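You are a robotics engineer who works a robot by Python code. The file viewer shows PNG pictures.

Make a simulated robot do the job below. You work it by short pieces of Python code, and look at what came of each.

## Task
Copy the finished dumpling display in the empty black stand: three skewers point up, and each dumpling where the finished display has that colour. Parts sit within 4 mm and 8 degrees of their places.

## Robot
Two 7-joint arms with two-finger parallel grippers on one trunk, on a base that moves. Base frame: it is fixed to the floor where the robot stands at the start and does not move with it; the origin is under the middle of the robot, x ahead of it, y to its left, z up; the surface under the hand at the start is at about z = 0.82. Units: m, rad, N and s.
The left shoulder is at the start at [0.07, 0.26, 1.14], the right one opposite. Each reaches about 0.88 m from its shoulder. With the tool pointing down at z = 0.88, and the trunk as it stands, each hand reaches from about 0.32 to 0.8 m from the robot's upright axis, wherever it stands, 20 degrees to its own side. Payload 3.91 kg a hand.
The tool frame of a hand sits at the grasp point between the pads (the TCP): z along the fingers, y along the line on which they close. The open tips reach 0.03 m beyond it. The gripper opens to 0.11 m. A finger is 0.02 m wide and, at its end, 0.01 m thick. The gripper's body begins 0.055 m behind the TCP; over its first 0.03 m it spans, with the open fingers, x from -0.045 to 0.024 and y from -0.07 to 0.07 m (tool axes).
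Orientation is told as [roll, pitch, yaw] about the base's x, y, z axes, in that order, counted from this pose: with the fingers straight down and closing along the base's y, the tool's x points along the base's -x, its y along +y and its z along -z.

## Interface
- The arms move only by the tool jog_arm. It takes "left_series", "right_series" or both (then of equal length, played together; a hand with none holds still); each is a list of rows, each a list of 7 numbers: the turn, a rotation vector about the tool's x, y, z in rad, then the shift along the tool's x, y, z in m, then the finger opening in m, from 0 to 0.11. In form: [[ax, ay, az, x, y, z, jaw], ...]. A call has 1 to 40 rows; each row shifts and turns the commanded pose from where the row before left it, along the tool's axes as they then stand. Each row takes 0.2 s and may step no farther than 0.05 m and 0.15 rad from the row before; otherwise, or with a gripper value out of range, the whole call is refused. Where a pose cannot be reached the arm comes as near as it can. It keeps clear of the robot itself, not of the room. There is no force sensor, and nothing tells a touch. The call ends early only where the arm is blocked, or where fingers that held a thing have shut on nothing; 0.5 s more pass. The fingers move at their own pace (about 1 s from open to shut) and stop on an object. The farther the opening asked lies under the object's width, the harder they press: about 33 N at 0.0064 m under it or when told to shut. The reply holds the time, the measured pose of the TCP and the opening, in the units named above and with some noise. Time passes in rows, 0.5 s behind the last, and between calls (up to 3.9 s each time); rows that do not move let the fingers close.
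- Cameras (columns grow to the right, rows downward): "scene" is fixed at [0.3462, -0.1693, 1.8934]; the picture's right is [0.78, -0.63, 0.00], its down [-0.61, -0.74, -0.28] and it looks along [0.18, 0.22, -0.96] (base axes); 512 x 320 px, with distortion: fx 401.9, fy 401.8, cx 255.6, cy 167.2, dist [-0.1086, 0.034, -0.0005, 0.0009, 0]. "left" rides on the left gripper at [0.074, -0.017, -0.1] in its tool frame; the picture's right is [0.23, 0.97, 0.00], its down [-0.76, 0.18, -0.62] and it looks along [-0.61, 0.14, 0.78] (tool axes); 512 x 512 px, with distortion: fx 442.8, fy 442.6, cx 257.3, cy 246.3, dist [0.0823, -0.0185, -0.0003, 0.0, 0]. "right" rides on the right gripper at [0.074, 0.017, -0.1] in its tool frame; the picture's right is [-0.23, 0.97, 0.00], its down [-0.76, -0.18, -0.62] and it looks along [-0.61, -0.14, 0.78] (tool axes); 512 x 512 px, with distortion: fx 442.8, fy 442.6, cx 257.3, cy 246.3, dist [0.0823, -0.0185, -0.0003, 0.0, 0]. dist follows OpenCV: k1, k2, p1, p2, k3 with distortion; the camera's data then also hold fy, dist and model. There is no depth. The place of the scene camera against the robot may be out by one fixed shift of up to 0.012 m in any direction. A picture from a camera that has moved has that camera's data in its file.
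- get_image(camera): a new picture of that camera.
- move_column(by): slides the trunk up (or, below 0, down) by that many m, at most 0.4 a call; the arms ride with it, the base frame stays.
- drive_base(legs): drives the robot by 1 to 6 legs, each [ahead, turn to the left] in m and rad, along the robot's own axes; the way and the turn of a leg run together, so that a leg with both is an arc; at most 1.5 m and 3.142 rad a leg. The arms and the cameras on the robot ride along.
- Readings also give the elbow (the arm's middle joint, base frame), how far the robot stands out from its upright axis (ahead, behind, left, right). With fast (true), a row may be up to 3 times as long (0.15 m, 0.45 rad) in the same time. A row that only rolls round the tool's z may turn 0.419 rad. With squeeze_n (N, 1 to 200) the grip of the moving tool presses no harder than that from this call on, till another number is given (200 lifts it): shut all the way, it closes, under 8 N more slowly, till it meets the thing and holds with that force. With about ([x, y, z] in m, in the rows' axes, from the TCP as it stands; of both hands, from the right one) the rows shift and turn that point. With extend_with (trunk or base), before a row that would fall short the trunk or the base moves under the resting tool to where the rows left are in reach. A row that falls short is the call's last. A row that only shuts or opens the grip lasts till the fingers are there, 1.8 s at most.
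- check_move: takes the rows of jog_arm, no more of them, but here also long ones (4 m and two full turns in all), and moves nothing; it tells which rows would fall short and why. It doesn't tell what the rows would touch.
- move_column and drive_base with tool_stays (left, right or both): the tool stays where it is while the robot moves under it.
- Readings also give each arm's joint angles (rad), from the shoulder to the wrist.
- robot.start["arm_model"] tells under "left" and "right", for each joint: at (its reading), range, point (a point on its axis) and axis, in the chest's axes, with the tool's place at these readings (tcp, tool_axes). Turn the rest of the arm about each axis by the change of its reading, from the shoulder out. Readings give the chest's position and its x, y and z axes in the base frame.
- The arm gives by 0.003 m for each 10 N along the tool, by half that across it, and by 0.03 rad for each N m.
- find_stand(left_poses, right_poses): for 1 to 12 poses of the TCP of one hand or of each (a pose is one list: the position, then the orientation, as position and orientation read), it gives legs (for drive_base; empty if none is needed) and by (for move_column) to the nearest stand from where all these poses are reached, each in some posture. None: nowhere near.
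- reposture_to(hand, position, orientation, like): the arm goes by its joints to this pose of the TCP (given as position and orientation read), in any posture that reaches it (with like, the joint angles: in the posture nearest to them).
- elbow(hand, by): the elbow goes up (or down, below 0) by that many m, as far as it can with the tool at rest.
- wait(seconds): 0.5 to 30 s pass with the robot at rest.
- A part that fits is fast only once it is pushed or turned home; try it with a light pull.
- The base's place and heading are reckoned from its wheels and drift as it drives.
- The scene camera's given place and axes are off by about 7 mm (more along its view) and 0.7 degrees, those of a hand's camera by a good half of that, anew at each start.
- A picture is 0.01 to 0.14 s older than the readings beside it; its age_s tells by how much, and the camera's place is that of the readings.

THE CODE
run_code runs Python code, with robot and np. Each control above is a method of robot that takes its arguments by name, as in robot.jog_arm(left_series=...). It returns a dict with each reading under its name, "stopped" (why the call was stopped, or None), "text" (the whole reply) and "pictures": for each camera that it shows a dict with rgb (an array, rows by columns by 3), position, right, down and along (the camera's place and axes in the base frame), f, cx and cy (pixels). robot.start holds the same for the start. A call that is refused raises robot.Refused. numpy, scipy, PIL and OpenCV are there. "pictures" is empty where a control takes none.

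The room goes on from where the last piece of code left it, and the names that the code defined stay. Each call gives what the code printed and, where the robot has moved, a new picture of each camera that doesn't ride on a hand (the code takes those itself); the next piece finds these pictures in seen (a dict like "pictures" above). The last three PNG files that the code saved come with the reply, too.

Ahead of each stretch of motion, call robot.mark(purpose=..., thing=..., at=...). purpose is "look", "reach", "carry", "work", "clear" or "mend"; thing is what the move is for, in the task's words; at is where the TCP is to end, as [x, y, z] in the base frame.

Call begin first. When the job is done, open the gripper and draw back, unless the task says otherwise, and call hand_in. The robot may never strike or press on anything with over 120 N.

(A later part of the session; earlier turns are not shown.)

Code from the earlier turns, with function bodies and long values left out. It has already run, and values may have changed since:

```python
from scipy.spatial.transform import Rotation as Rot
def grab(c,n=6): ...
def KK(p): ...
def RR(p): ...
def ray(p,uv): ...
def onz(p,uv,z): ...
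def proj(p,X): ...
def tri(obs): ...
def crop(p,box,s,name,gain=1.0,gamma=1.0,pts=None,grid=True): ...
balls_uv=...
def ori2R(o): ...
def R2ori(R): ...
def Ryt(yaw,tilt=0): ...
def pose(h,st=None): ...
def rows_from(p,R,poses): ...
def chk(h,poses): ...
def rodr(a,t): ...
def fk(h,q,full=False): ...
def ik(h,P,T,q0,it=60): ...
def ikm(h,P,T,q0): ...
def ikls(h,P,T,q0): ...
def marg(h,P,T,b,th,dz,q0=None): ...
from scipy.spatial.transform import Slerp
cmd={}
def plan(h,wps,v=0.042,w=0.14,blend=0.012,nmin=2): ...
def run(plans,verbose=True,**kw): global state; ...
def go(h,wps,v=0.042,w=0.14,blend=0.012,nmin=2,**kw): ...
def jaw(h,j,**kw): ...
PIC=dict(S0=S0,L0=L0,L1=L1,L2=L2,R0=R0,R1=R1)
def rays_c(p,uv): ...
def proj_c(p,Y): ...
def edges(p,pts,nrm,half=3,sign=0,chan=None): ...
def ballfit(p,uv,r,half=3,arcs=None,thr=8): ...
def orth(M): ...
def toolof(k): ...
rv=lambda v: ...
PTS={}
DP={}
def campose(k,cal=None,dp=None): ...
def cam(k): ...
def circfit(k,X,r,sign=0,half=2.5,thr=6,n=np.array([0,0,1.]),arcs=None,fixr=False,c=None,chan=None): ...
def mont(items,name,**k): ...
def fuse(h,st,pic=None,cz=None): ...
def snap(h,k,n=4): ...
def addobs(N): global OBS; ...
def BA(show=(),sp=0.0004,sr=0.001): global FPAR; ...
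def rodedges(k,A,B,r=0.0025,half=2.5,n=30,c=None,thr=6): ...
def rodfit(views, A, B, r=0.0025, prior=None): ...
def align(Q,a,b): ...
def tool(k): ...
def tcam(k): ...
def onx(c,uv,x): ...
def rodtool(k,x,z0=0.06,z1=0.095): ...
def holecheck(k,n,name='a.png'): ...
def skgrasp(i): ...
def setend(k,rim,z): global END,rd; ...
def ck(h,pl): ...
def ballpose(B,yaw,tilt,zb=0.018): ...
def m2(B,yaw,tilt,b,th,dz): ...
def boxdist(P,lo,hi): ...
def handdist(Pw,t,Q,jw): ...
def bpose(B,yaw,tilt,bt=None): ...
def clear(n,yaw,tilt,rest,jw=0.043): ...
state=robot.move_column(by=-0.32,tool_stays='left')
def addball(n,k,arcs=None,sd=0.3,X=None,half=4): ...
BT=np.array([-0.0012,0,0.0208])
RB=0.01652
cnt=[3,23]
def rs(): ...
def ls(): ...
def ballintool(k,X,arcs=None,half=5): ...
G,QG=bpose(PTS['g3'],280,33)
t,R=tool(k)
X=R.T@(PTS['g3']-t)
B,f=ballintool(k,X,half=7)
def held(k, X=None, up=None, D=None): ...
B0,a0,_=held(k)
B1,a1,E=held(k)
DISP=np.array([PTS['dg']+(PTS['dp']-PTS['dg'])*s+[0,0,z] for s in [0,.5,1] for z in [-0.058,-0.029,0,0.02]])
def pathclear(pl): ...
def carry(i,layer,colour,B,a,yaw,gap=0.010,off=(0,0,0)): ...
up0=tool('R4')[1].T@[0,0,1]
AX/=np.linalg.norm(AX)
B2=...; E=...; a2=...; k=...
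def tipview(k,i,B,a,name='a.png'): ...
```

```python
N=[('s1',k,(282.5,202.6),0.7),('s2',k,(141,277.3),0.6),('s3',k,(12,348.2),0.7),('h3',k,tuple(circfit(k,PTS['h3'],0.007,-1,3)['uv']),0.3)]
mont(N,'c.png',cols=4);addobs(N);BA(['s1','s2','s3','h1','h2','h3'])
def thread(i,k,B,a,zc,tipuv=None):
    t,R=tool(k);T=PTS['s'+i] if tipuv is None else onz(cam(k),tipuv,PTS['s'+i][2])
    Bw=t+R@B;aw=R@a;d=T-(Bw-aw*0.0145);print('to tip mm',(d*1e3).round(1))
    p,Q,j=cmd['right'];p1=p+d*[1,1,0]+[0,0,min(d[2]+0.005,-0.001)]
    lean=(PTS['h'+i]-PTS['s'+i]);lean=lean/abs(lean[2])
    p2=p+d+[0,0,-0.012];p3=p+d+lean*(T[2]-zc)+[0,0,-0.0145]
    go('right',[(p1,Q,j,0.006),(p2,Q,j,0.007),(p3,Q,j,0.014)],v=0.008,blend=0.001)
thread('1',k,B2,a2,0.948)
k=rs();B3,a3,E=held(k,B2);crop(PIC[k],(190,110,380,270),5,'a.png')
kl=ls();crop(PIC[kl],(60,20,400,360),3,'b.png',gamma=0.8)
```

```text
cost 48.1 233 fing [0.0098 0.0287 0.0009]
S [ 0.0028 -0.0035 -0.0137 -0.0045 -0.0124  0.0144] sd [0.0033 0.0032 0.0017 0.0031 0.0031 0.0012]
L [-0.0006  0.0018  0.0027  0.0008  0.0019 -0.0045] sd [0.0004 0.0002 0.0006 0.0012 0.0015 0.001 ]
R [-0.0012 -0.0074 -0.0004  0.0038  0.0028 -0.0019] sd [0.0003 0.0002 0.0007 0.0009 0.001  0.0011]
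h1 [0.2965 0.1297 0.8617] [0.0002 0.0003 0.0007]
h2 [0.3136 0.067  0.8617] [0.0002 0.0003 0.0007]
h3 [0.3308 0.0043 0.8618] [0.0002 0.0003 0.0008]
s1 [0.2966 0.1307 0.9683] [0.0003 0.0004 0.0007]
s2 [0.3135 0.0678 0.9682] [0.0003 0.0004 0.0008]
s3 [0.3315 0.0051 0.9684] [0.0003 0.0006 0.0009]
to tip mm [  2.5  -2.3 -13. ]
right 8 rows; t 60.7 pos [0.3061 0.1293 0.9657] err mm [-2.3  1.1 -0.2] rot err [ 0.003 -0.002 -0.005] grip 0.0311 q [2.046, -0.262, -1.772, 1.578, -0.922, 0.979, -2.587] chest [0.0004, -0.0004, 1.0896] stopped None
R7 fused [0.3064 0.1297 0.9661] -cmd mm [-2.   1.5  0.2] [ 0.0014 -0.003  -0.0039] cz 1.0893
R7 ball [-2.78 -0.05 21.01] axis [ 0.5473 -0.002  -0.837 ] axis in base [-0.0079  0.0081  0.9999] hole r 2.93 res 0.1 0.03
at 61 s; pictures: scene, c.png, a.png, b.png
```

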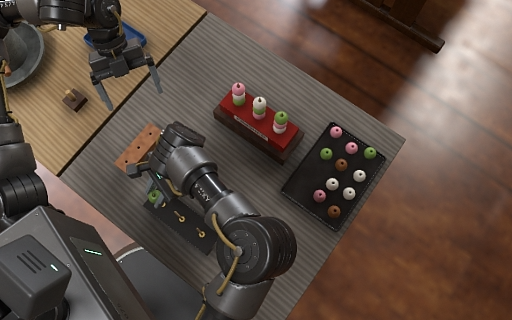

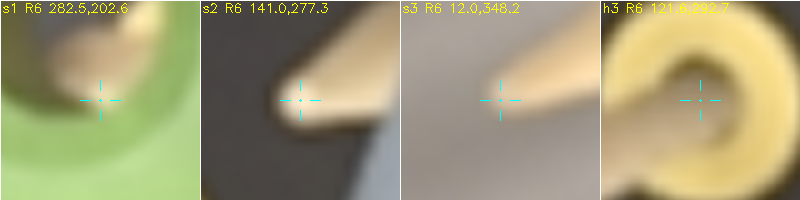

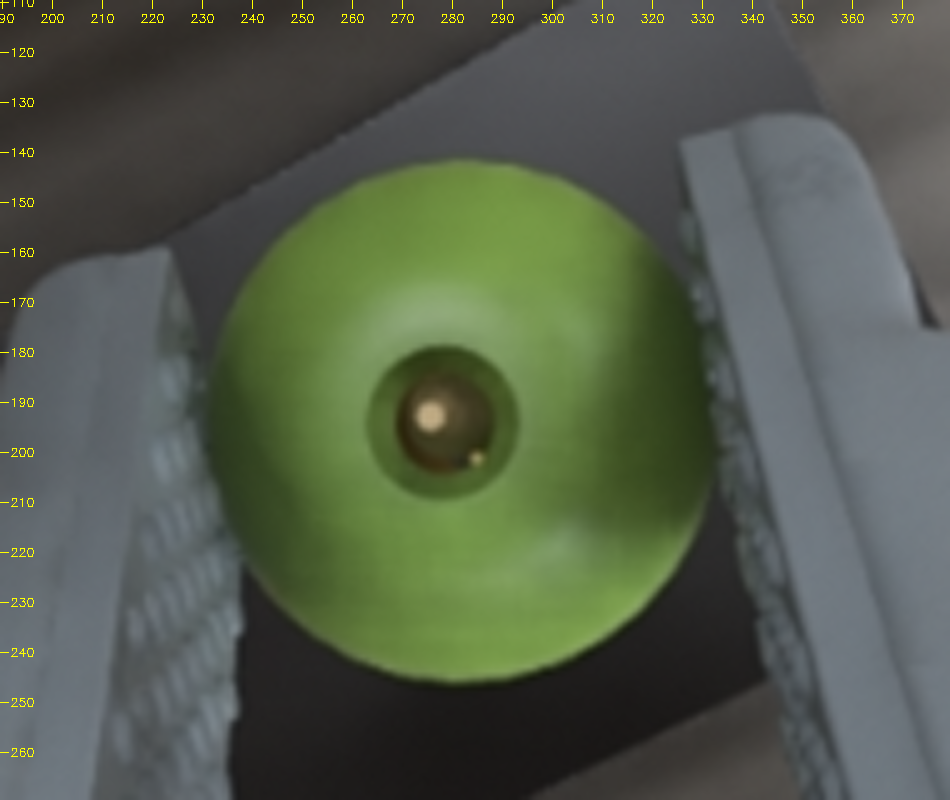

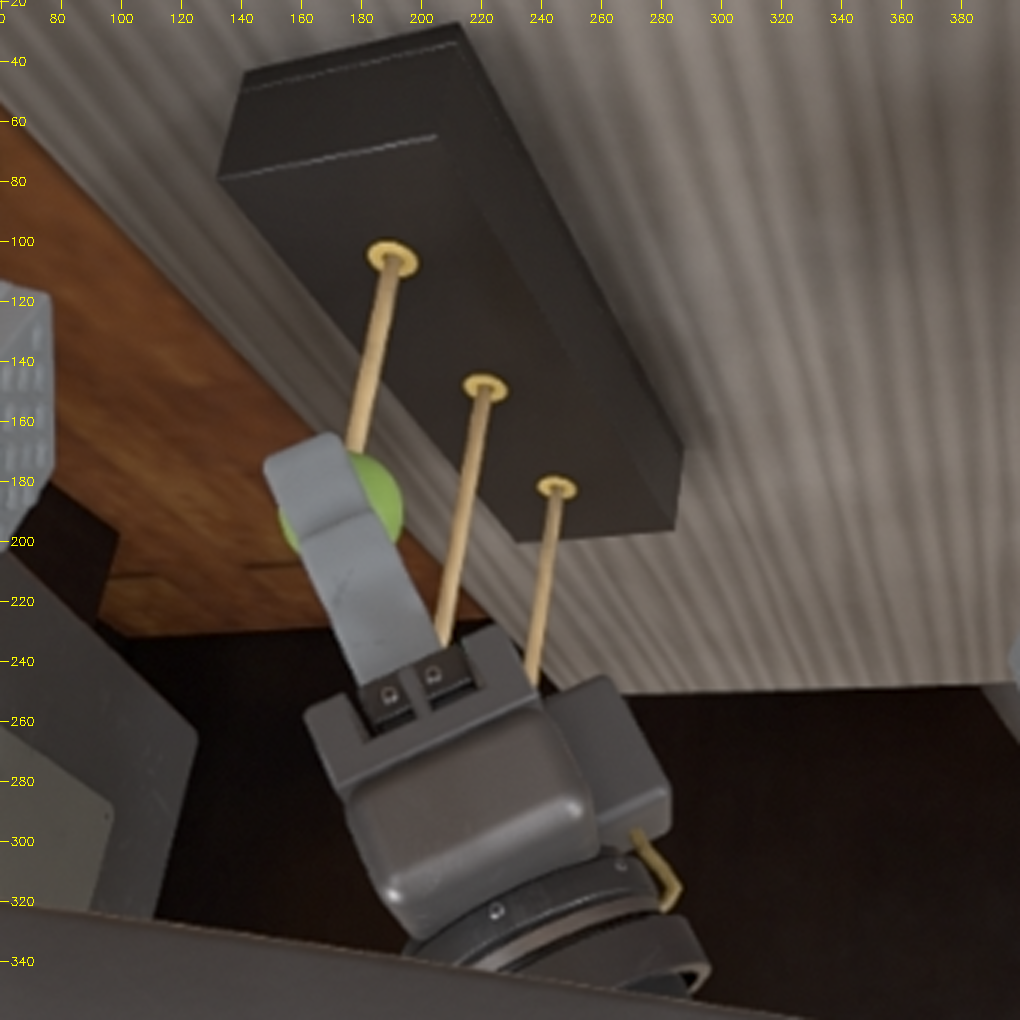

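```python
def seatmove(i,layer,k,B,extra=0.0006):
    t,R=tool(k);z=0.0145+0.029*layer;S=PTS['h'+i]+(PTS['s'+i]-PTS['h'+i])*z/0.1066;d=S-(t+R@B);print('to seat mm',(d*1e3).round(1))
    p,Q,j=cmd['right'];pl=plan('right',[(p+d*[1,1,0.9],Q,j,0.018),(p+d-[0,0,extra],Q,j,0.008)],v=0.018,blend=0.002);assert pathclear(pl)>0.003
    run({'right':pl})
def seatcheck(i,layer,B):
    global k,kl
    k=rs();Bn,f=ballintool(k,B,arcs=[(35,130),(215,315)],half=6);c=tcam(k)['position'];Bn=c+(Bn-c)*0.993;t,R=tool(k)
    e=t+R@Bn-PTS['h'+i]-[0,0,0.0145+0.029*layer];print('slip mm',((Bn-B)*1e3).round(1),'from seat mm',(e*1e3).round(1))
    crop(PIC[k],(60,40,460,360),2,'a.png',gamma=0.8);kl=ls();crop(PIC[kl],(90,10,350,290),3,'b.png',gamma=0.8);return e
seatmove('1',0,k,B3);seatcheck('1',0,B3)
```

```text
to seat mm [ -0.9  -0.  -70.7]
clear mm display, base, skewers [142. 207.   3.]
Traceback (most recent call last):
  File "code45", line 11, in <module>
    seatmove('1',0,k,B3);seatcheck('1',0,B3)
    ~~~~~~~~^^^^^^^^^^^^
  File "code45", line 4, in seatmove
    p,Q,j=cmd['right'];pl=plan('right',[(p+d*[1,1,0.9],Q,j,0.018),(p+d-[0,0,extra],Q,j,0.008)],v=0.018,blend=0.002);assert pathclear(pl)>0.003
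                                                                                                                           ^^^^^^^^^^^^^^^^^^^
AssertionError
at 61 s; pictures: none, as the robot has not moved
```

```python
def pathclear(pl,v=True):
    sk=np.array([PTS['s'+i]-[0,0,z] for i in '123' for z in np.arange(0,0.05,0.002)])
    red=np.array([PTS['redFR']+(np.array([0.6215,0.047,0.911])-PTS['redFR'])*s for s in np.linspace(0,1,15)]+[(0.61+0.1*s,0.026+0.027*s,0.871) for s in np.linspace(0,1,20)])
    o=[min((handdist(P,t,Q,max(j,0.033))-r).min() for t,Q,j in pl) for P,r in [(DISP,0.0165),(red,0),(sk,0.0025)]]
    if v: print('clear mm display, base, skewers',np.round(np.array(o)*1e3))
    return min(o)
def seatplan(i,layer,k,B,extra=0.0006,dyaw=0):
    t,R=tool(k);z=0.0145+0.029*layer;S=PTS['h'+i]+(PTS['s'+i]-PTS['h'+i])*z/0.1066;d=S-(t+R@B);d[:2]*=0.6;print('to seat mm',(d*1e3).round(1))
    p,Q,j=cmd['right'];Bc=p+Q@B;W=[]
    for fz,fy,v,ex in [(0.45,0.55,0.018,0),(0.88,1,0.018,0),(1,1,0.008,extra)]:
        Qn=rv([0,0,np.radians(dyaw*fy)])@Q;W.append((Bc+d*fz-[0,0,ex]-Qn@B,Qn,j,v))
    return plan('right',W,v=0.018,blend=0.002)
for dy in [0,6,10,14]:
    pl=seatplan('1',0,k,B3,dyaw=dy);pathclear(pl);print(dy,ck('right',pl),m2(PTS['h1']+[0,0,0.015],358+dy,33,0,0,-0.05))
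pl=seatplan('1',0,k,B3,dyaw=10)
if pathclear(pl)>0.006 and 'every row' in ck('right',pl):
    run({'right':pl});seatcheck('1',0,B3)
```

```text
to seat mm [ -0.5  -0.  -70.7]
clear mm display, base, skewers [142. 207.  -1.]
0 every row is in reach (np.float64(0.10662637965872834), np.int64(2), array([ 1.9367, -0.2948, -1.9086,  1.5952, -0.8054,  0.859 , -2.5879]))
to seat mm [ -0.5  -0.  -70.7]
clear mm display, base, skewers [148. 203.   6.]
6 every row is in reach (np.float64(0.05362302267198238), np.int64(2), array([ 1.9896, -0.3478, -1.9733,  1.5606, -0.7474,  0.9352, -2.6667]))
to seat mm [ -0.5  -0.  -70.7]
clear mm display, base, skewers [152. 201.  10.]
10 every row is in reach (np.float64(0.016677075699213784), np.int64(2), array([ 2.0273, -0.3848, -2.0195,  1.5408, -0.6968,  0.9844, -2.7113]))
to seat mm [ -0.5  -0.  -70.7]
clear mm display, base, skewers [154. 201.  11.]
14 right hand would fall short: row 5 (row 5: the arm would meet the robot's body; short by 0.011 m and 0.035 rad; the last pose is in reach with the trunk moved by -0.25 m; with extend_with the robot looks for a place from which the rows are in reach) (np.float64(-0.015975151986074895), np.int64(2), array([ 1.9775, -0.4014, -1.9436,  1.4901, -0.9095,  0.9779, -2.8918]))
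to seat mm [ -0.5  -0.  -70.7]
clear mm display, base, skewers [152. 201.  10.]
right 7 rows; t 62.4 pos [0.3053 0.1317 0.8952] err mm [-2.4  1.9  0.6] rot err [-0.001  0.001  0.001] grip 0.0311 q [1.988, -0.382, -1.944, 1.513, -0.859, 0.972, -2.789] chest [0.0003, -0.0004, 1.0896] stopped None
R8 fused [0.3053 0.1319 0.8957] -cmd mm [-2.4  2.1  1.1] [-0.0001  0.0015  0.0007] cz 1.0892
slip mm [-0. -0.  0.] from seat mm [-0.2  0.7  0.3]
at 62 s; pictures: scene, a.png, b.png
```

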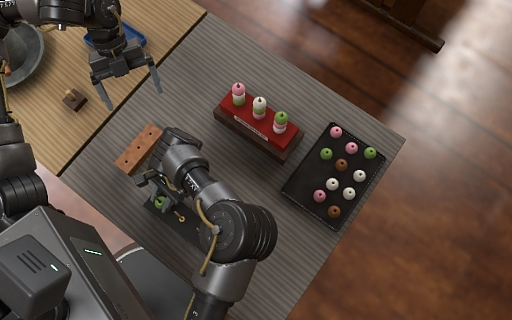

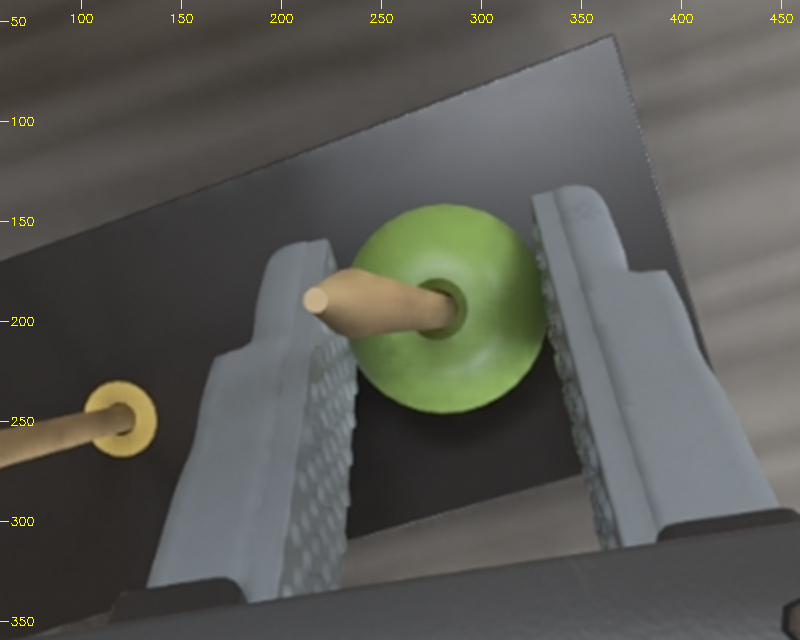

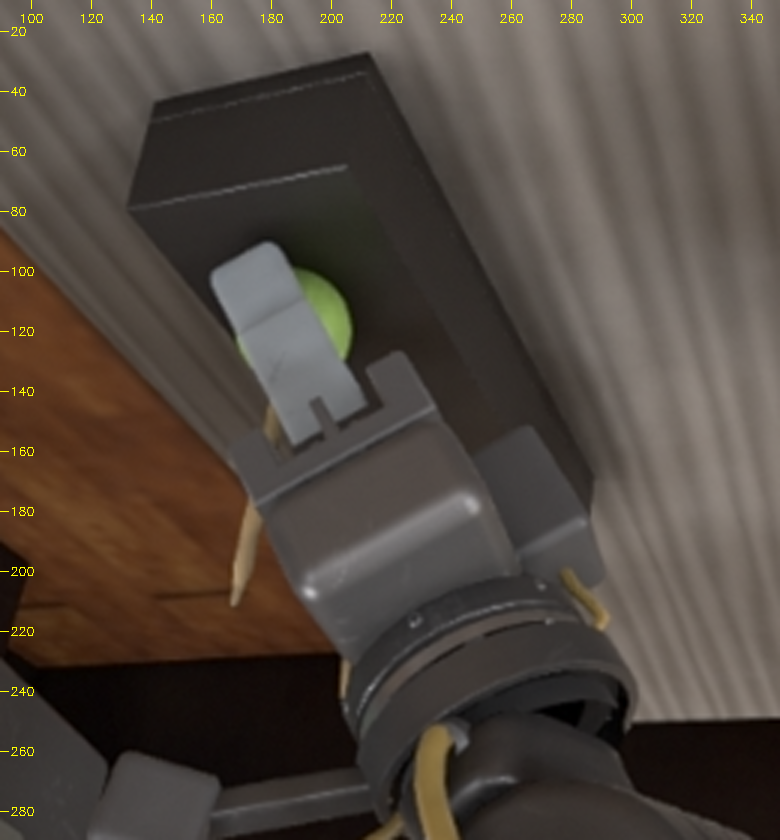

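```python
addobs([('h2',k,tuple(circfit(k,PTS['h2'],0.007,-1,4)['uv']),0.3)])
def handdist(Pw,t,Q,jw):
    P=(np.atleast_2d(Pw)-t)@Q;P[:,1]=np.abs(P[:,1])
    return np.min([boxdist(P,[-0.01,jw/2,0.005],[0.01,jw/2+0.011,0.029]),boxdist(P,[-0.0105,jw/2,-0.055],[0.0105,jw/2+0.015,0.008]),boxdist(P,[-0.025,0,-0.085],[0.024,0.07,-0.055]),boxdist(P,[-0.045,0,-0.085],[0.024,0.07,-0.07]),boxdist(P,[-0.05,0,-0.2],[0.04,0.07,-0.085])],0)
rest=[n for n in balls_uv if n!='g3']
ys=range(170,361,10)
print('    ',' '.join('%4d'%y for y in ys))
for n in ['p3','w2','w3','g2','w1','p1','p2','g1']:
    print(n,' ',' '.join('%4.0f'%(clear(n,y,33,rest,0.042)*1e3) for y in ys))
    print('  m ',' '.join('%4.1f'%(m2(PTS[n],y,33,0,0,-0.05)[0]) for y in ys))
# tray rim
for nm,obs in dict(NL=[('S0',(281.7,191.3)),('R2',(231.7,186.7)),('R1',(380.5,106.5)),('R0',(438,208))],NR=[('S0',(336,230)),('R2',(268.5,311.5)),('R1',(273.3,159.5)),('R0',(279,273))],FL=[('S0',(331.5,123)),('R1',(426.5,228))],FR=[('S0',(384.5,158.5)),('R1',(333,263))]).items():
    print(nm,tri([(cam(a),b) for a,b in obs]))
```

```text
170  180  190  200  210  220  230  240  250  260  270  280  290  300  310  320  330  340  350  360
p3      6    7    5    2    2    5    3   -1   -3   -2   -0   -1   -5   -5   -2    3    3    2    3    6
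  m   0.4  0.4  0.5  0.5  0.6  0.6  0.7  0.7  0.7  0.7  0.6  0.6  0.5  0.3  0.1 -0.1 -0.3 -0.5 -0.8 -1.1
w2      1   -0    1    2    0   -3   -2   -3   -6   -4   -0   -1   -2   -3   -0    5    8    3   -2   -3
  m   0.4  0.4  0.5  0.6  0.6  0.6  0.7  0.7  0.7  0.7  0.6  0.4  0.2  0.0 -0.2 -0.4 -0.6 -0.8 -1.1 -1.4
w3     -2   -3   -1    2    2   -0   -0    3    8    7    7    9    9    6    4    5    8    4    1   -0
  m   0.4  0.5  0.5  0.6  0.6  0.7  0.7  0.7  0.7  0.6  0.5  0.3  0.1 -0.1 -0.3 -0.6 -0.8 -1.0 -1.3 -1.6
g2     -1    1    2    0   -3   -3    0    5   10   13   17   19   19   15   12    8    3   -1   -4   -2
  m   0.3  0.3  0.4  0.5  0.5  0.6  0.6  0.6  0.5  0.4  0.3 -0.0 -0.2 -0.4 -0.5 -0.7 -0.9 -1.1 -1.3 -1.5
w1      3    3    5    8    7    6    6    9    7    4    4    6    9    9    7    8   11    9    6    6
  m   0.4  0.5  0.5  0.6  0.6  0.7  0.7  0.7  0.5  0.3  0.0 -0.2 -0.3 -0.5 -0.7 -0.9 -1.1 -1.3 -1.6 -1.8
p1     12   13   10    7    7    9   13   18   19   17   16   16   19   20   15   11    8    7    8   12
  m  -0.1 -0.0  0.1  0.2  0.2  0.2  0.2 -0.0 -0.1 -0.3 -0.4 -0.6 -0.8 -0.9 -1.1 -1.3 -1.4 -1.6 -1.8 -2.0
p2      8    3    1    2    4    3   -1   -2    1    4    4    7    9    8    7    8   11   10    6    1
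  m   0.1  0.3  0.3  0.4  0.4  0.4  0.4  0.2 -0.0 -0.2 -0.4 -0.5 -0.7 -0.9 -1.0 -1.2 -1.4 -1.6 -1.8 -2.0
g1      6    1   -2   -1    2    4    2    1    3    7   12   17   21   25   23   21   17   13    8    3
  m  -0.0  0.2  0.3  0.4  0.4  0.3 -0.0 -0.1 -0.3 -0.4 -0.6 -0.8 -0.9 -1.1 -1.3 -1.4 -1.6 -1.8 -2.0 -2.2
NL (array([ 0.5659, -0.0293,  0.8292]), [array([-0.7, -0.1]), array([0.3, 0.2]), array([0.1, 0.4]), array([-1.2,  0.5])])
NR (array([ 0.6132, -0.2001,  0.831 ]), [array([ 0.1, -0. ]), array([-0.5, -0.3]), array([-0. ,  0.8]), array([-0.1, -0.8])])
FL (array([0.8018, 0.0349, 0.8358]), [array([-0.2, -0.1]), array([-0.4,  0.1])])
FR (array([ 0.8524, -0.1347,  0.8289]), [array([-0.3, -0.4]), array([-0.7,  0.1])])
at 62 s; pictures: none, as the robot has not moved
```

```python
OFF=np.array([0.0024,-0.0018,-0.0009])
def release(thing):
    p,Q,j=cmd['right'];b=-Q[:,2]*[1,1,0];b/=np.linalg.norm(b)
    robot.mark(purpose='clear',thing=thing,at=[float(x) for x in p+b*0.05+[0,0,0.035]])
    jaw('right',0.042)
def reach(n,colour,yaw,tilt=33,h=0.0,bt=None):
    p,Q,j=cmd['right'];b=-Q[:,2]*[1,1,0];b/=np.linalg.norm(b)
    G,QG=bpose(PTS[n],yaw,tilt,bt);robot.mark(purpose='reach',thing=colour+' dumpling on the tray',at=[float(x) for x in G]);G=G+OFF
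    p1=p+b*0.05+[0,0,max(0.012,min(0.035,0.965-p[2]))]
    W=[(p1,Q,0.042,0.03),(G+[-0.012,0,0.075],QG,0.042),(G+[0,0,0.034],QG,0.042,0.03)]
    if h<0.03: W.append((G+[0,0,h],QG,0.042,0.018))
    pl=plan('right',W,blend=0.012);assert pathclear(pl)>0.004
    others=np.array([PTS[m] for m in rest if m!=n]);c=min((handdist(others,t-OFF,Q,j)-RB).min() for t,Q,j in pl);print('clear of others',round(c*1e3,1));assert c>0.002
    tx=ck('right',pl);assert 'every row' in tx,tx
    run({'right':pl});return look(n)
def look(n):
    global k
    k=rs();t,R=tool(k);X=R.T@(PTS[n]-t);B,f=ballintool(k,X,half=7);c=tcam(k)['position'];B=c+(B-c)*0.993
    print('ball in tool: map',(X*1e3).round(1),'seen',(B*1e3).round(1),len(f['E']));addobs([(n,k,tuple(f['uv']),0.3)])
    crop(PIC[k],(60,20,500,360),2,'a.png',gamma=0.7,pts=f['E'][::3]);return B
release('green dumpling on the left skewer')
B=reach('p3','pink',222,h=0.034)
kl=ls();crop(PIC[kl],(120,20,300,290),3,'b.png',gamma=0.8)
```

```text
right 1 rows; t 63.0 pos [0.3048 0.1313 0.895 ] err mm [-2.9  1.5  0.4] rot err [-0.001  0.001  0.001] grip 0.0422 q [1.988, -0.382, -1.944, 1.515, -0.859, 0.97, -2.787] chest [0.0004, -0.0004, 1.0896] stopped None
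clear mm display, base, skewers [70. 70. 20.]
clear of others 24.5
Traceback (most recent call last):
  File "code48", line 23, in <module>
    B=reach('p3','pink',222,h=0.034)
  File "code48", line 15, in reach
    tx=ck('right',pl);assert 'every row' in tx,tx
                             ^^^^^^^^^^^^^^^^^
AssertionError: right hand would fall short: row 2 (row 2: the arm would meet the robot's body; short by 0.015 m and 0.0 rad; another posture of the arm reaches the last pose; with extend_with the robot looks for a place from which the rows are in reach)
at 63 s; pictures: scene
```

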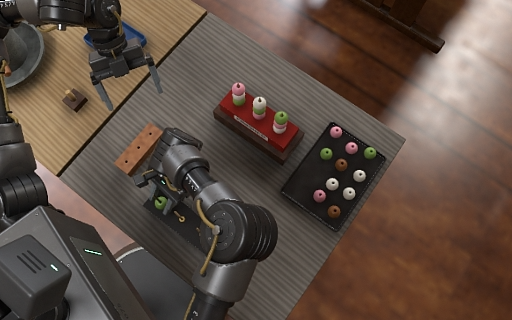

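```python
def reach(n,colour,yaw,tilt=33,h=0.0,bt=None,db=-7,dq=-16,extra=None):
    p,Q,j=cmd['right'];b=-Q[:,2]*[1,1,0];b/=np.linalg.norm(b);b=rv([0,0,np.radians(db)])@b
    G,QG=bpose(PTS[n],yaw,tilt,bt);at=[float(x) for x in G];G=G+OFF+(0 if extra is None else extra)
    p1=p+b*0.05+[0,0,max(0.012,min(0.035,0.965-p[2]))]
    W=[(p1,rv([0,0,np.radians(dq)])@Q,0.042,0.03),(G+[-0.012,0,0.075],QG,0.042),(G+[0,0,0.034],QG,0.042,0.03)]
    if h<0.03: W.append((G+[0,0,h],QG,0.042,0.018))
    pl=plan('right',W,blend=0.012);assert pathclear(pl)>0.004
    others=np.array([PTS[m] for m in rest if m!=n]+placed);c=min((handdist(others,t-OFF,Q,j)-RB).min() for t,Q,j in pl);print('clear of others',round(c*1e3,1));assert c>0.002
    tx=ck('right',pl);assert 'every row' in tx,tx
    robot.mark(purpose='reach',thing=colour+' dumpling on the tray',at=at)
    run({'right':pl});return look(n)
def seatpos(i,l): return PTS['h'+i]+[0,0,0.0145+0.029*l]
placed=[seatpos('1',0)]
B=reach('p3','pink',222,h=0.034)
kl=ls();crop(PIC[kl],(120,20,300,290),3,'b.png',gamma=0.8)
```

```text
clear mm display, base, skewers [84. 71. 16.]
clear of others 4.3
right 22 rows; t 67.9 pos [ 0.6272 -0.1097  0.8935] err mm [-2.6  1.5  0.5] rot err [0.001 0.001 0.004] grip 0.0422 q [1.714, 0.503, -1.703, 1.696, -0.976, -0.138, -1.122] chest [0.0004, -0.0006, 1.0896] stopped None
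R9 fused [ 0.6278 -0.11    0.8946] -cmd mm [-2.   1.2  1.6] [0.0009 0.0018 0.0031] cz 1.0896
ball in tool: map [-20.   -0.6  50. ] seen [-20.3  -0.1  49.5] 90
at 68 s; pictures: scene, a.png, b.png
```

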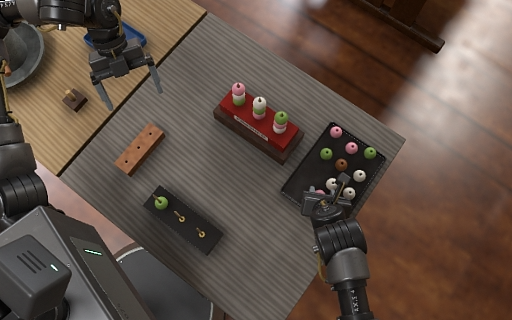

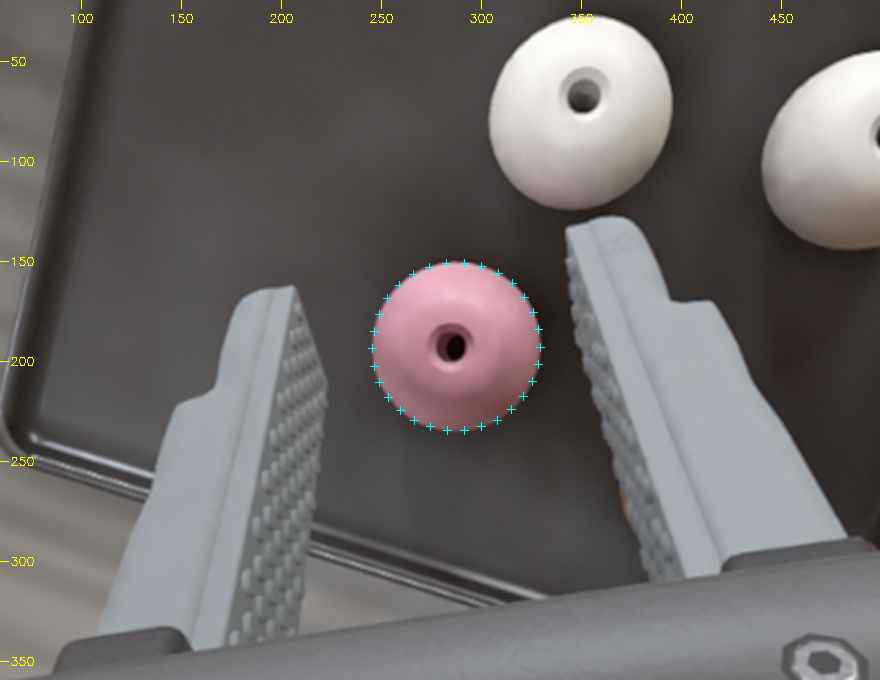

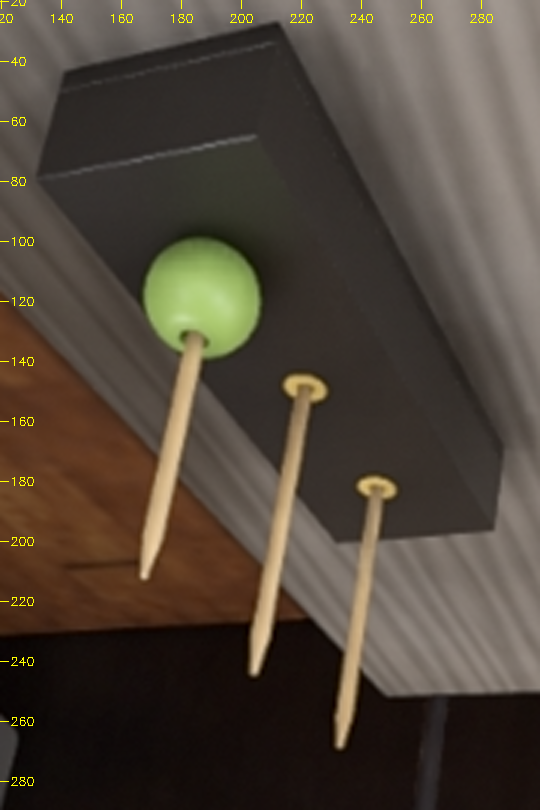

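```python
def down(B,bt=None):
    t,R=tool(k);p,Q,j=cmd['right'];go('right',[(p+R@(B-(BT if bt is None else bt)),Q,j)],v=0.018)
def grip(n,bt=None):
    global k,Bh,ah
    jaw('right',0.02);k=rs();Bh,ah,E=held(k,bt);crop(PIC[k],(190,110,380,270),3,'c.png',pts=E)
    assert 0.029<state['right_grip_width']<0.035 and np.linalg.norm((tool(k)[1]@ah)[:2])<0.06 and Bh[2]<0.0245
    rest.remove(n)
def hover(i,layer,colour,yaw):
    global k,Bh,ah
    carry(i,layer,colour,Bh,ah,yaw,gap=0.009,off=OFF)
    k=rs();Bh,ah,E=held(k,Bh);tipview(k,i,Bh,ah)
down(B);grip('p3');hover('2',0,'pink',368)
```

```text
right 4 rows; t 69.0 pos [ 0.629  -0.1091  0.8594] err mm [-0.4  2.2  0.9] rot err [0.001 0.001 0.004] grip 0.0422 q [1.649, 0.503, -1.721, 1.686, -0.927, -0.187, -1.161] chest [0.0005, -0.0006, 1.0896] stopped None
right 1 rows; t 70.2 pos [ 0.6287 -0.1094  0.8593] err mm [-0.7  1.9  0.8] rot err [0.001 0.001 0.004] grip 0.0305 q [1.649, 0.504, -1.721, 1.688, -0.927, -0.188, -1.161] chest [0.0004, -0.0005, 1.0896] stopped None
R10 fused [ 0.6278 -0.1101  0.86  ] -cmd mm [-1.6  1.2  1.6] [0.0016 0.0015 0.0033] cz 1.0896
R10 ball [-1.74 -0.02 20.77] axis [ 0.5467 -0.0051 -0.8373] axis in base [-0.0001  0.0039  1.    ] hole r 2.85 res 0.1 0.03
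clear mm display, base, skewers [130.  97.  16.]
right 24 rows; t 75.4 pos [0.3235 0.0692 1.01  ] err mm [-2.1  1.6  0.9] rot err [-0.004 -0.001 -0.003] grip 0.0305 q [2.26, -0.182, -1.937, 1.665, -0.745, 1.185, -2.735] chest [0.0004, -0.0004, 1.0894] stopped None
R11 fused [0.3238 0.0695 1.0102] -cmd mm [-1.9  1.9  1.1] [-0.0035 -0.0026 -0.0018] cz 1.0895
R11 ball [-1.97 -0.05 20.91] axis [ 0.5503 -0.0032 -0.835 ] axis in base [-0.0086  0.0123  0.9999] hole r 2.86 res 0.09 0.03
pred tip [286.6 191.6] wanted [286.1 194.1] offset base mm [-0.9  0.2 -0. ] gap 8.9
at 75 s; pictures: scene, c.png, a.png
```

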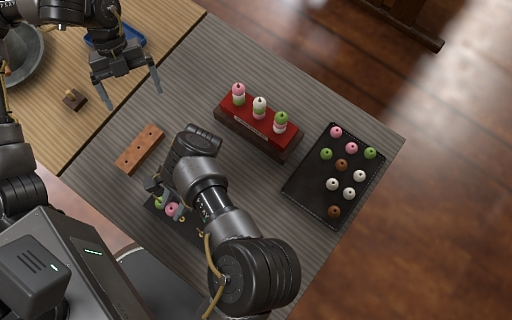

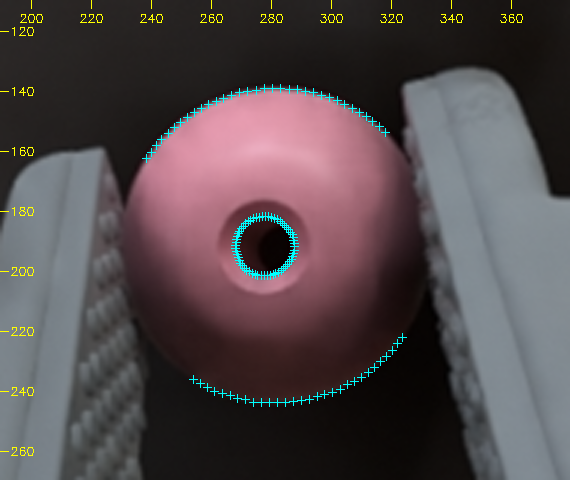

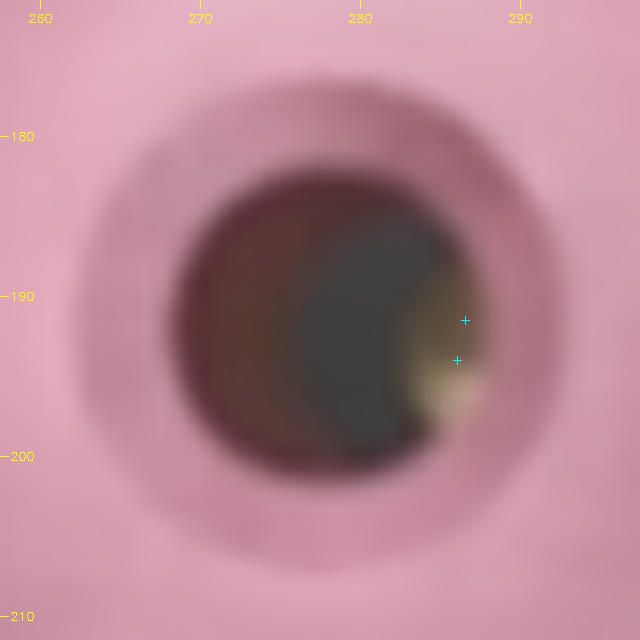

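```python
def slide(i,layer,tipuv=None,dyaw=0,extra=0.0007):
    B,a=Bh,ah;t,R=tool(k);T=PTS['s'+i] if tipuv is None else onz(cam(k),tipuv,PTS['s'+i][2])
    Bw=t+R@B;aw=R@a;d=T-(Bw-aw*0.0145);print('to tip mm',(d*1e3).round(1),'tip-map',((T-PTS['s'+i])*1e3).round(1))
    z=0.0145+0.029*layer;H=PTS['h'+i]+(T-PTS['s'+i])*0.4;S=H+(T-H)*z/0.1066;ds=S-Bw
    p,Q,j=cmd['right'];Bc=p+Q@B;W=[]
    for dd,fy,v in [(d*[1,1,0]+[0,0,min(d[2]+0.004,-0.001)],0,0.007),(d+[0,0,-0.014],0,0.008),(ds+[0,0,0.005],1,0.017),(ds-[0,0,extra],1,0.008)]:
        Qn=rv([0,0,np.radians(dyaw*fy)])@Q;W.append((Bc+dd-Qn@B,Qn,j,v))
    pl=plan('right',W,v=0.01,blend=0.0015);assert pathclear([(a-OFF,b,c) for a,b,c in pl])>0.005
    tx=ck('right',pl);assert 'every row' in tx,tx
    run({'right':pl});e=seatcheck(i,layer,B);placed.append(seatpos(i,layer));return e
e=slide('2',0,(286.2,196.2))
```

```text
to tip mm [ 0.9 -0.1 -8.9] tip-map [ 1.7 -0.2  0. ]
clear mm display, base, skewers [147. 186.   8.]
right 11 rows; t 77.8 pos [0.3228 0.0681 0.8949] err mm [-3.1  1.3  1.9] rot err [-0.003 -0.001 -0.   ] grip 0.0305 q [2.056, -0.246, -2.065, 1.693, -0.695, 0.951, -2.754] chest [0.0003, -0.0006, 1.0895] stopped None
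R12 fused [0.3235 0.0688 0.8954] -cmd mm [-2.4  2.   2.4] [-0.0032 -0.0021 -0.0016] cz 1.0898
slip mm [ 0.  -0.  -0.1] from seat mm [0.2 0.1 0.7]
at 78 s; pictures: scene, a.png, b.png
```

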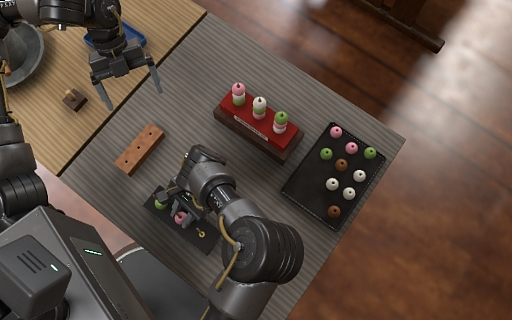

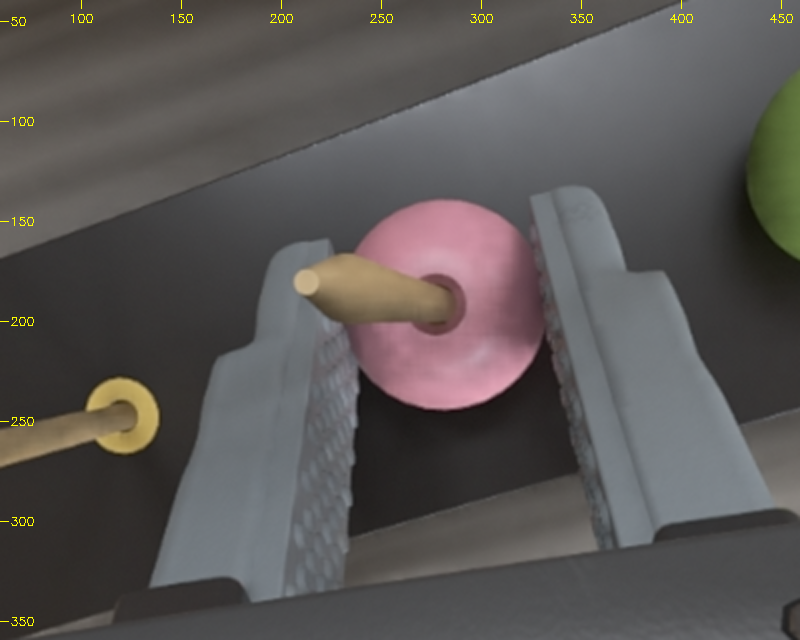

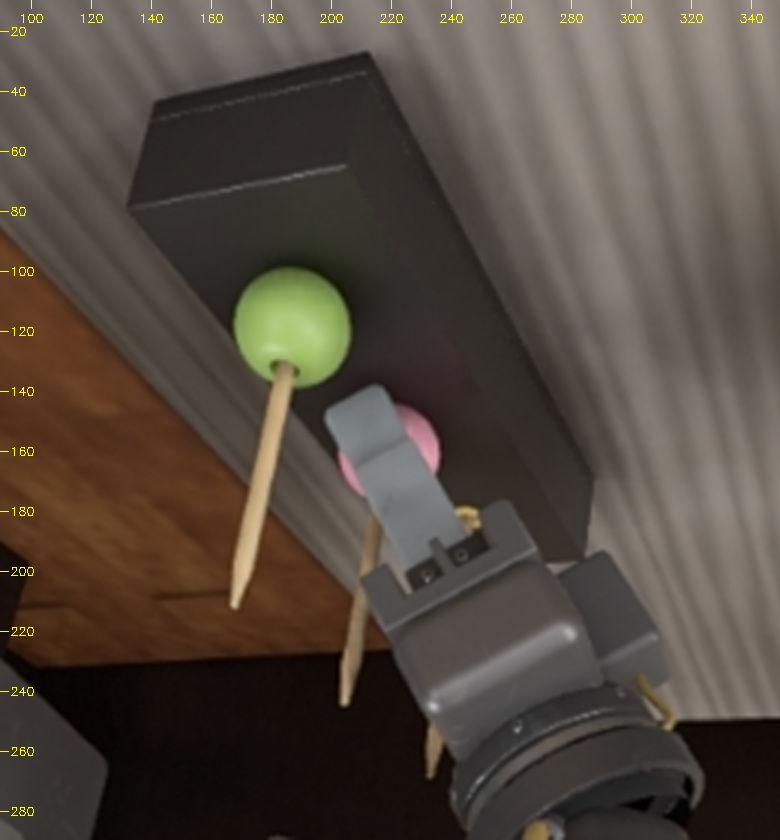

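```python
print([round(clear('w2',y,33,rest,0.042)*1e3) for y in [260,270,280]])
release('pink dumpling on the middle skewer')
B=reach('w2','white',275)
def centre(B,bt=None):
    d=B-(BT if bt is None else bt)
    if abs(d[1])>0.001 or abs(d[0])>0.0025 or d[2]>0.0018: down(B,bt)
if np.abs(B-BT).max()<0.003:
    centre(B);grip('w2');hover('3',0,'white',315)
```

```text
[11, 9, 10]
right 1 rows; t 78.6 pos [0.3243 0.0685 0.8936] err mm [-1.6  1.7  0.6] rot err [-0.003 -0.001 -0.   ] grip 0.0427 q [2.053, -0.248, -2.066, 1.693, -0.695, 0.949, -2.754] chest [0.0003, -0.0005, 1.0894] stopped None
clear mm display, base, skewers [69. 61. 17.]
clear of others 4.5
right 17 rows; t 82.3 pos [ 0.6849 -0.1097  0.8605] err mm [-1.7  1.8  1.5] rot err [ 0.002 -0.002  0.001] grip 0.0427 q [1.742, 0.227, -2.136, 0.934, -0.705, 0.852, -2.168] chest [0.0006, -0.0005, 1.0894] stopped None
R13 fused [ 0.6848 -0.1093  0.8612] -cmd mm [-1.8  2.2  2.3] [ 0.0034 -0.0021  0.0018] cz 1.0892
ball in tool: map [-2.3 -0.7 21.8] seen [-2.1 -0.3 21.2] 90
right 1 rows; t 83.7 pos [ 0.6851 -0.1102  0.8602] err mm [-1.5  1.3  1.2] rot err [ 0.002 -0.003  0.   ] grip 0.0305 q [1.74, 0.227, -2.138, 0.932, -0.705, 0.852, -2.169] chest [0.0004, -0.0006, 1.0894] stopped None
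R14 fused [ 0.685  -0.11    0.8606] -cmd mm [-1.6  1.5  1.6] [ 0.0028 -0.0023  0.001 ] cz 1.0899
R14 ball [-1.55 -0.03 21.35] axis [ 0.5484 -0.0007 -0.8362] axis in base [-0.0033  0.0016  1.    ] hole r 2.85 res 0.1 0.02
clear mm display, base, skewers [138. 115.  18.]
right 15 rows; t 87.2 pos [ 0.3398 -0.0039  1.0101] err mm [-1.6 -0.   0.4] rot err [ 0.004 -0.001  0.004] grip 0.0304 q [2.049, 0.339, -1.688, 2.096, -0.763, 0.667, -1.833] chest [0.0004, -0.0003, 1.0895] stopped None
R15 fused [ 0.3391 -0.0031  1.0101] -cmd mm [-2.3  0.8  0.4] [ 0.0032 -0.0009  0.0044] cz 1.0896
R15 ball [-1.61 -0.01 21.49] axis [ 0.5487 -0.0011 -0.836 ] axis in base [0.0048 0.0042 1.    ] hole r 2.89 res 0.1 0.03
pred tip [287.4 190. ] wanted [285.7 192.3] offset base mm [ 0.  1. -0.] gap 8.3
at 87 s; pictures: scene, c.png, a.png
```

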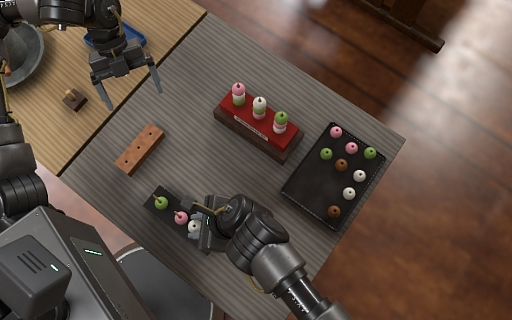

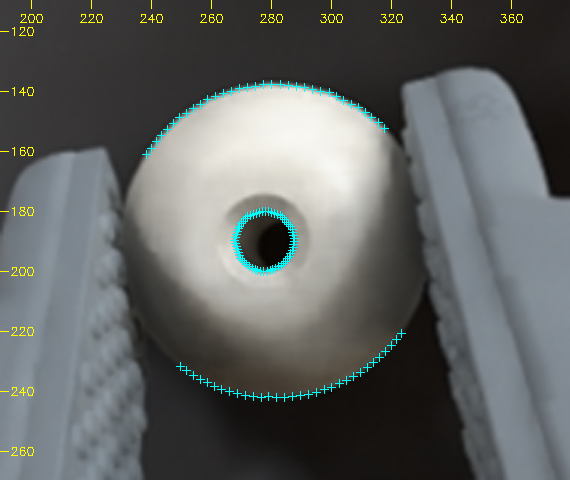

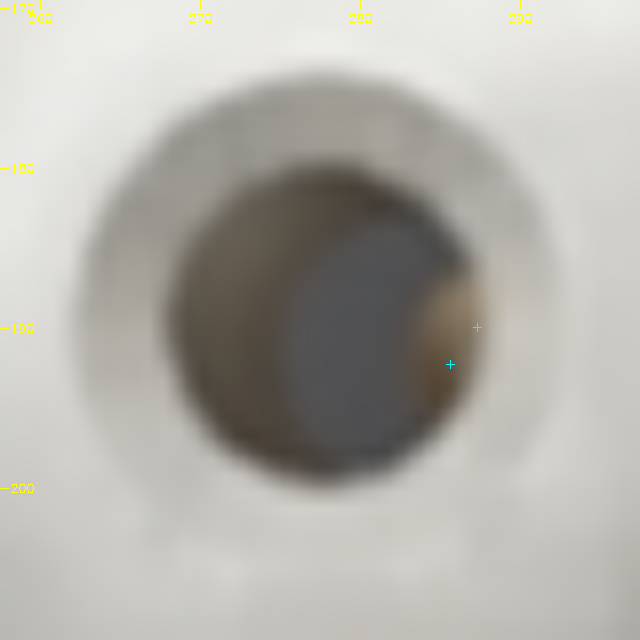

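```python
e=slide('3',0,(287.4,191.7))
print([(y,round(clear('w3',y,33,rest,0.042)*1e3)) for y in [250,260,270,280]])
```

```text
to tip mm [ 0.4  0.5 -8.3] tip-map [ 0.4 -0.5  0. ]
clear mm display, base, skewers [199. 177.  13.]
right 11 rows; t 89.7 pos [ 0.3402 -0.0034  0.8943] err mm [-0.7  0.5  0.3] rot err [0.004 0.001 0.004] grip 0.0304 q [1.848, 0.293, -1.843, 2.119, -0.738, 0.41, -1.974] chest [0.0003, -0.0002, 1.09] stopped None
R16 fused [ 0.3395 -0.0028  0.8946] -cmd mm [-1.5  1.1  0.6] [ 0.0051 -0.0001  0.0038] cz 1.0898
slip mm [ 0.  -0.  -0.1] from seat mm [ 1.1  0.1 -0.4]
[(250, 10), (260, 7), (270, 7), (280, 9)]
at 90 s; pictures: scene, a.png, b.png
```

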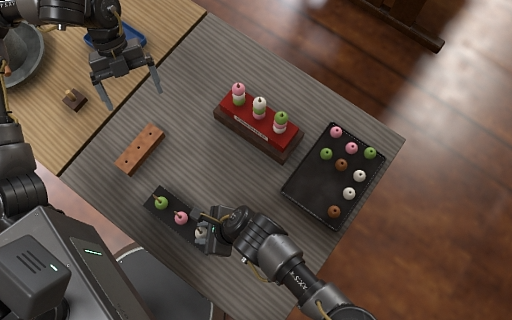

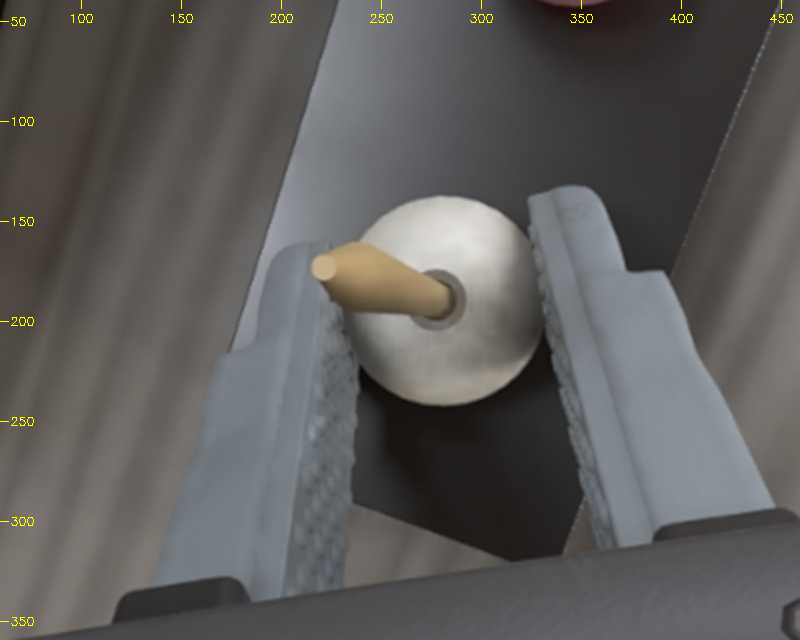

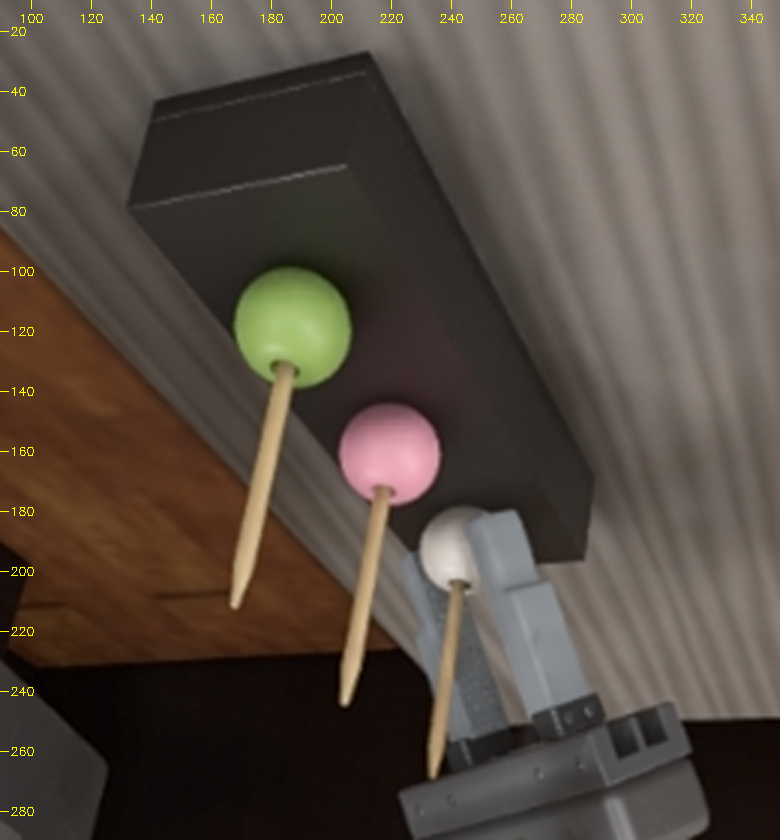

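```python
for l in [1,2]:
  for i in '12':
    print(l,i,[(y,round(pathclear([bpose(seatpos(i,l),y,33)+(0.042,)],False)*1e3)) for y in [300,315,330,340,350,360]])
release('white dumpling on the right skewer')
B=reach('w3','white',268,db=5,dq=-3)
if np.abs(B-BT).max()<0.003:
    centre(B);grip('w3')
```

```text
1 1 [(300, -2), (315, -2), (330, -2), (340, 0), (350, 6), (360, 11)]
1 2 [(300, -2), (315, -2), (330, -2), (340, 0), (350, 5), (360, 11)]
2 1 [(300, 14), (315, 15), (330, 11), (340, 14), (350, 17), (360, 17)]
2 2 [(300, 14), (315, 15), (330, 11), (340, 14), (350, 18), (360, 18)]
right 1 rows; t 90.3 pos [ 0.3404 -0.0033  0.8941] err mm [-0.5  0.6  0.1] rot err [-0.002 -0.005  0.003] grip 0.042 q [1.852, 0.29, -1.843, 2.121, -0.742, 0.405, -1.969] chest [0.0004, -0.0, 1.09] stopped None
clear mm display, base, skewers [157. 112.  25.]
clear of others 2.8
right 16 rows; t 94.0 pos [ 0.7026 -0.1572  0.8621] err mm [-1.4  1.7  3.1] rot err [0.001 0.003 0.005] grip 0.042 q [1.73, 0.284, -2.119, 0.878, -0.754, 0.846, -2.173] chest [0.0011, 0.0003, 1.0891] stopped None
R17 fused [ 0.7027 -0.1569  0.8623] -cmd mm [-1.3  2.1  3.4] [-0.0003  0.0037  0.0044] cz 1.0891
ball in tool: map [-2.8 -1.  22.7] seen [-2.7 -0.7 22. ] 90
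right 1 rows; t 95.4 pos [ 0.7026 -0.1563  0.8617] err mm [-1.4  2.6  2.7] rot err [-0.008 -0.003  0.005] grip 0.0319 q [1.733, 0.284, -2.121, 0.881, -0.754, 0.836, -2.173] chest [0.0011, 0.0004, 1.0891] stopped None
R18 fused [ 0.7032 -0.1564  0.8623] -cmd mm [-0.8  2.6  3.3] [-0.008  -0.0028  0.0034] cz 1.0887
R18 ball [-2.56 -0.03 21.26] axis [ 0.5458 -0.0048 -0.8379] axis in base [-0.0076  0.0096  0.9999] hole r 2.85 res 0.09 0.03
at 95 s; pictures: scene, a.png, c.png
```

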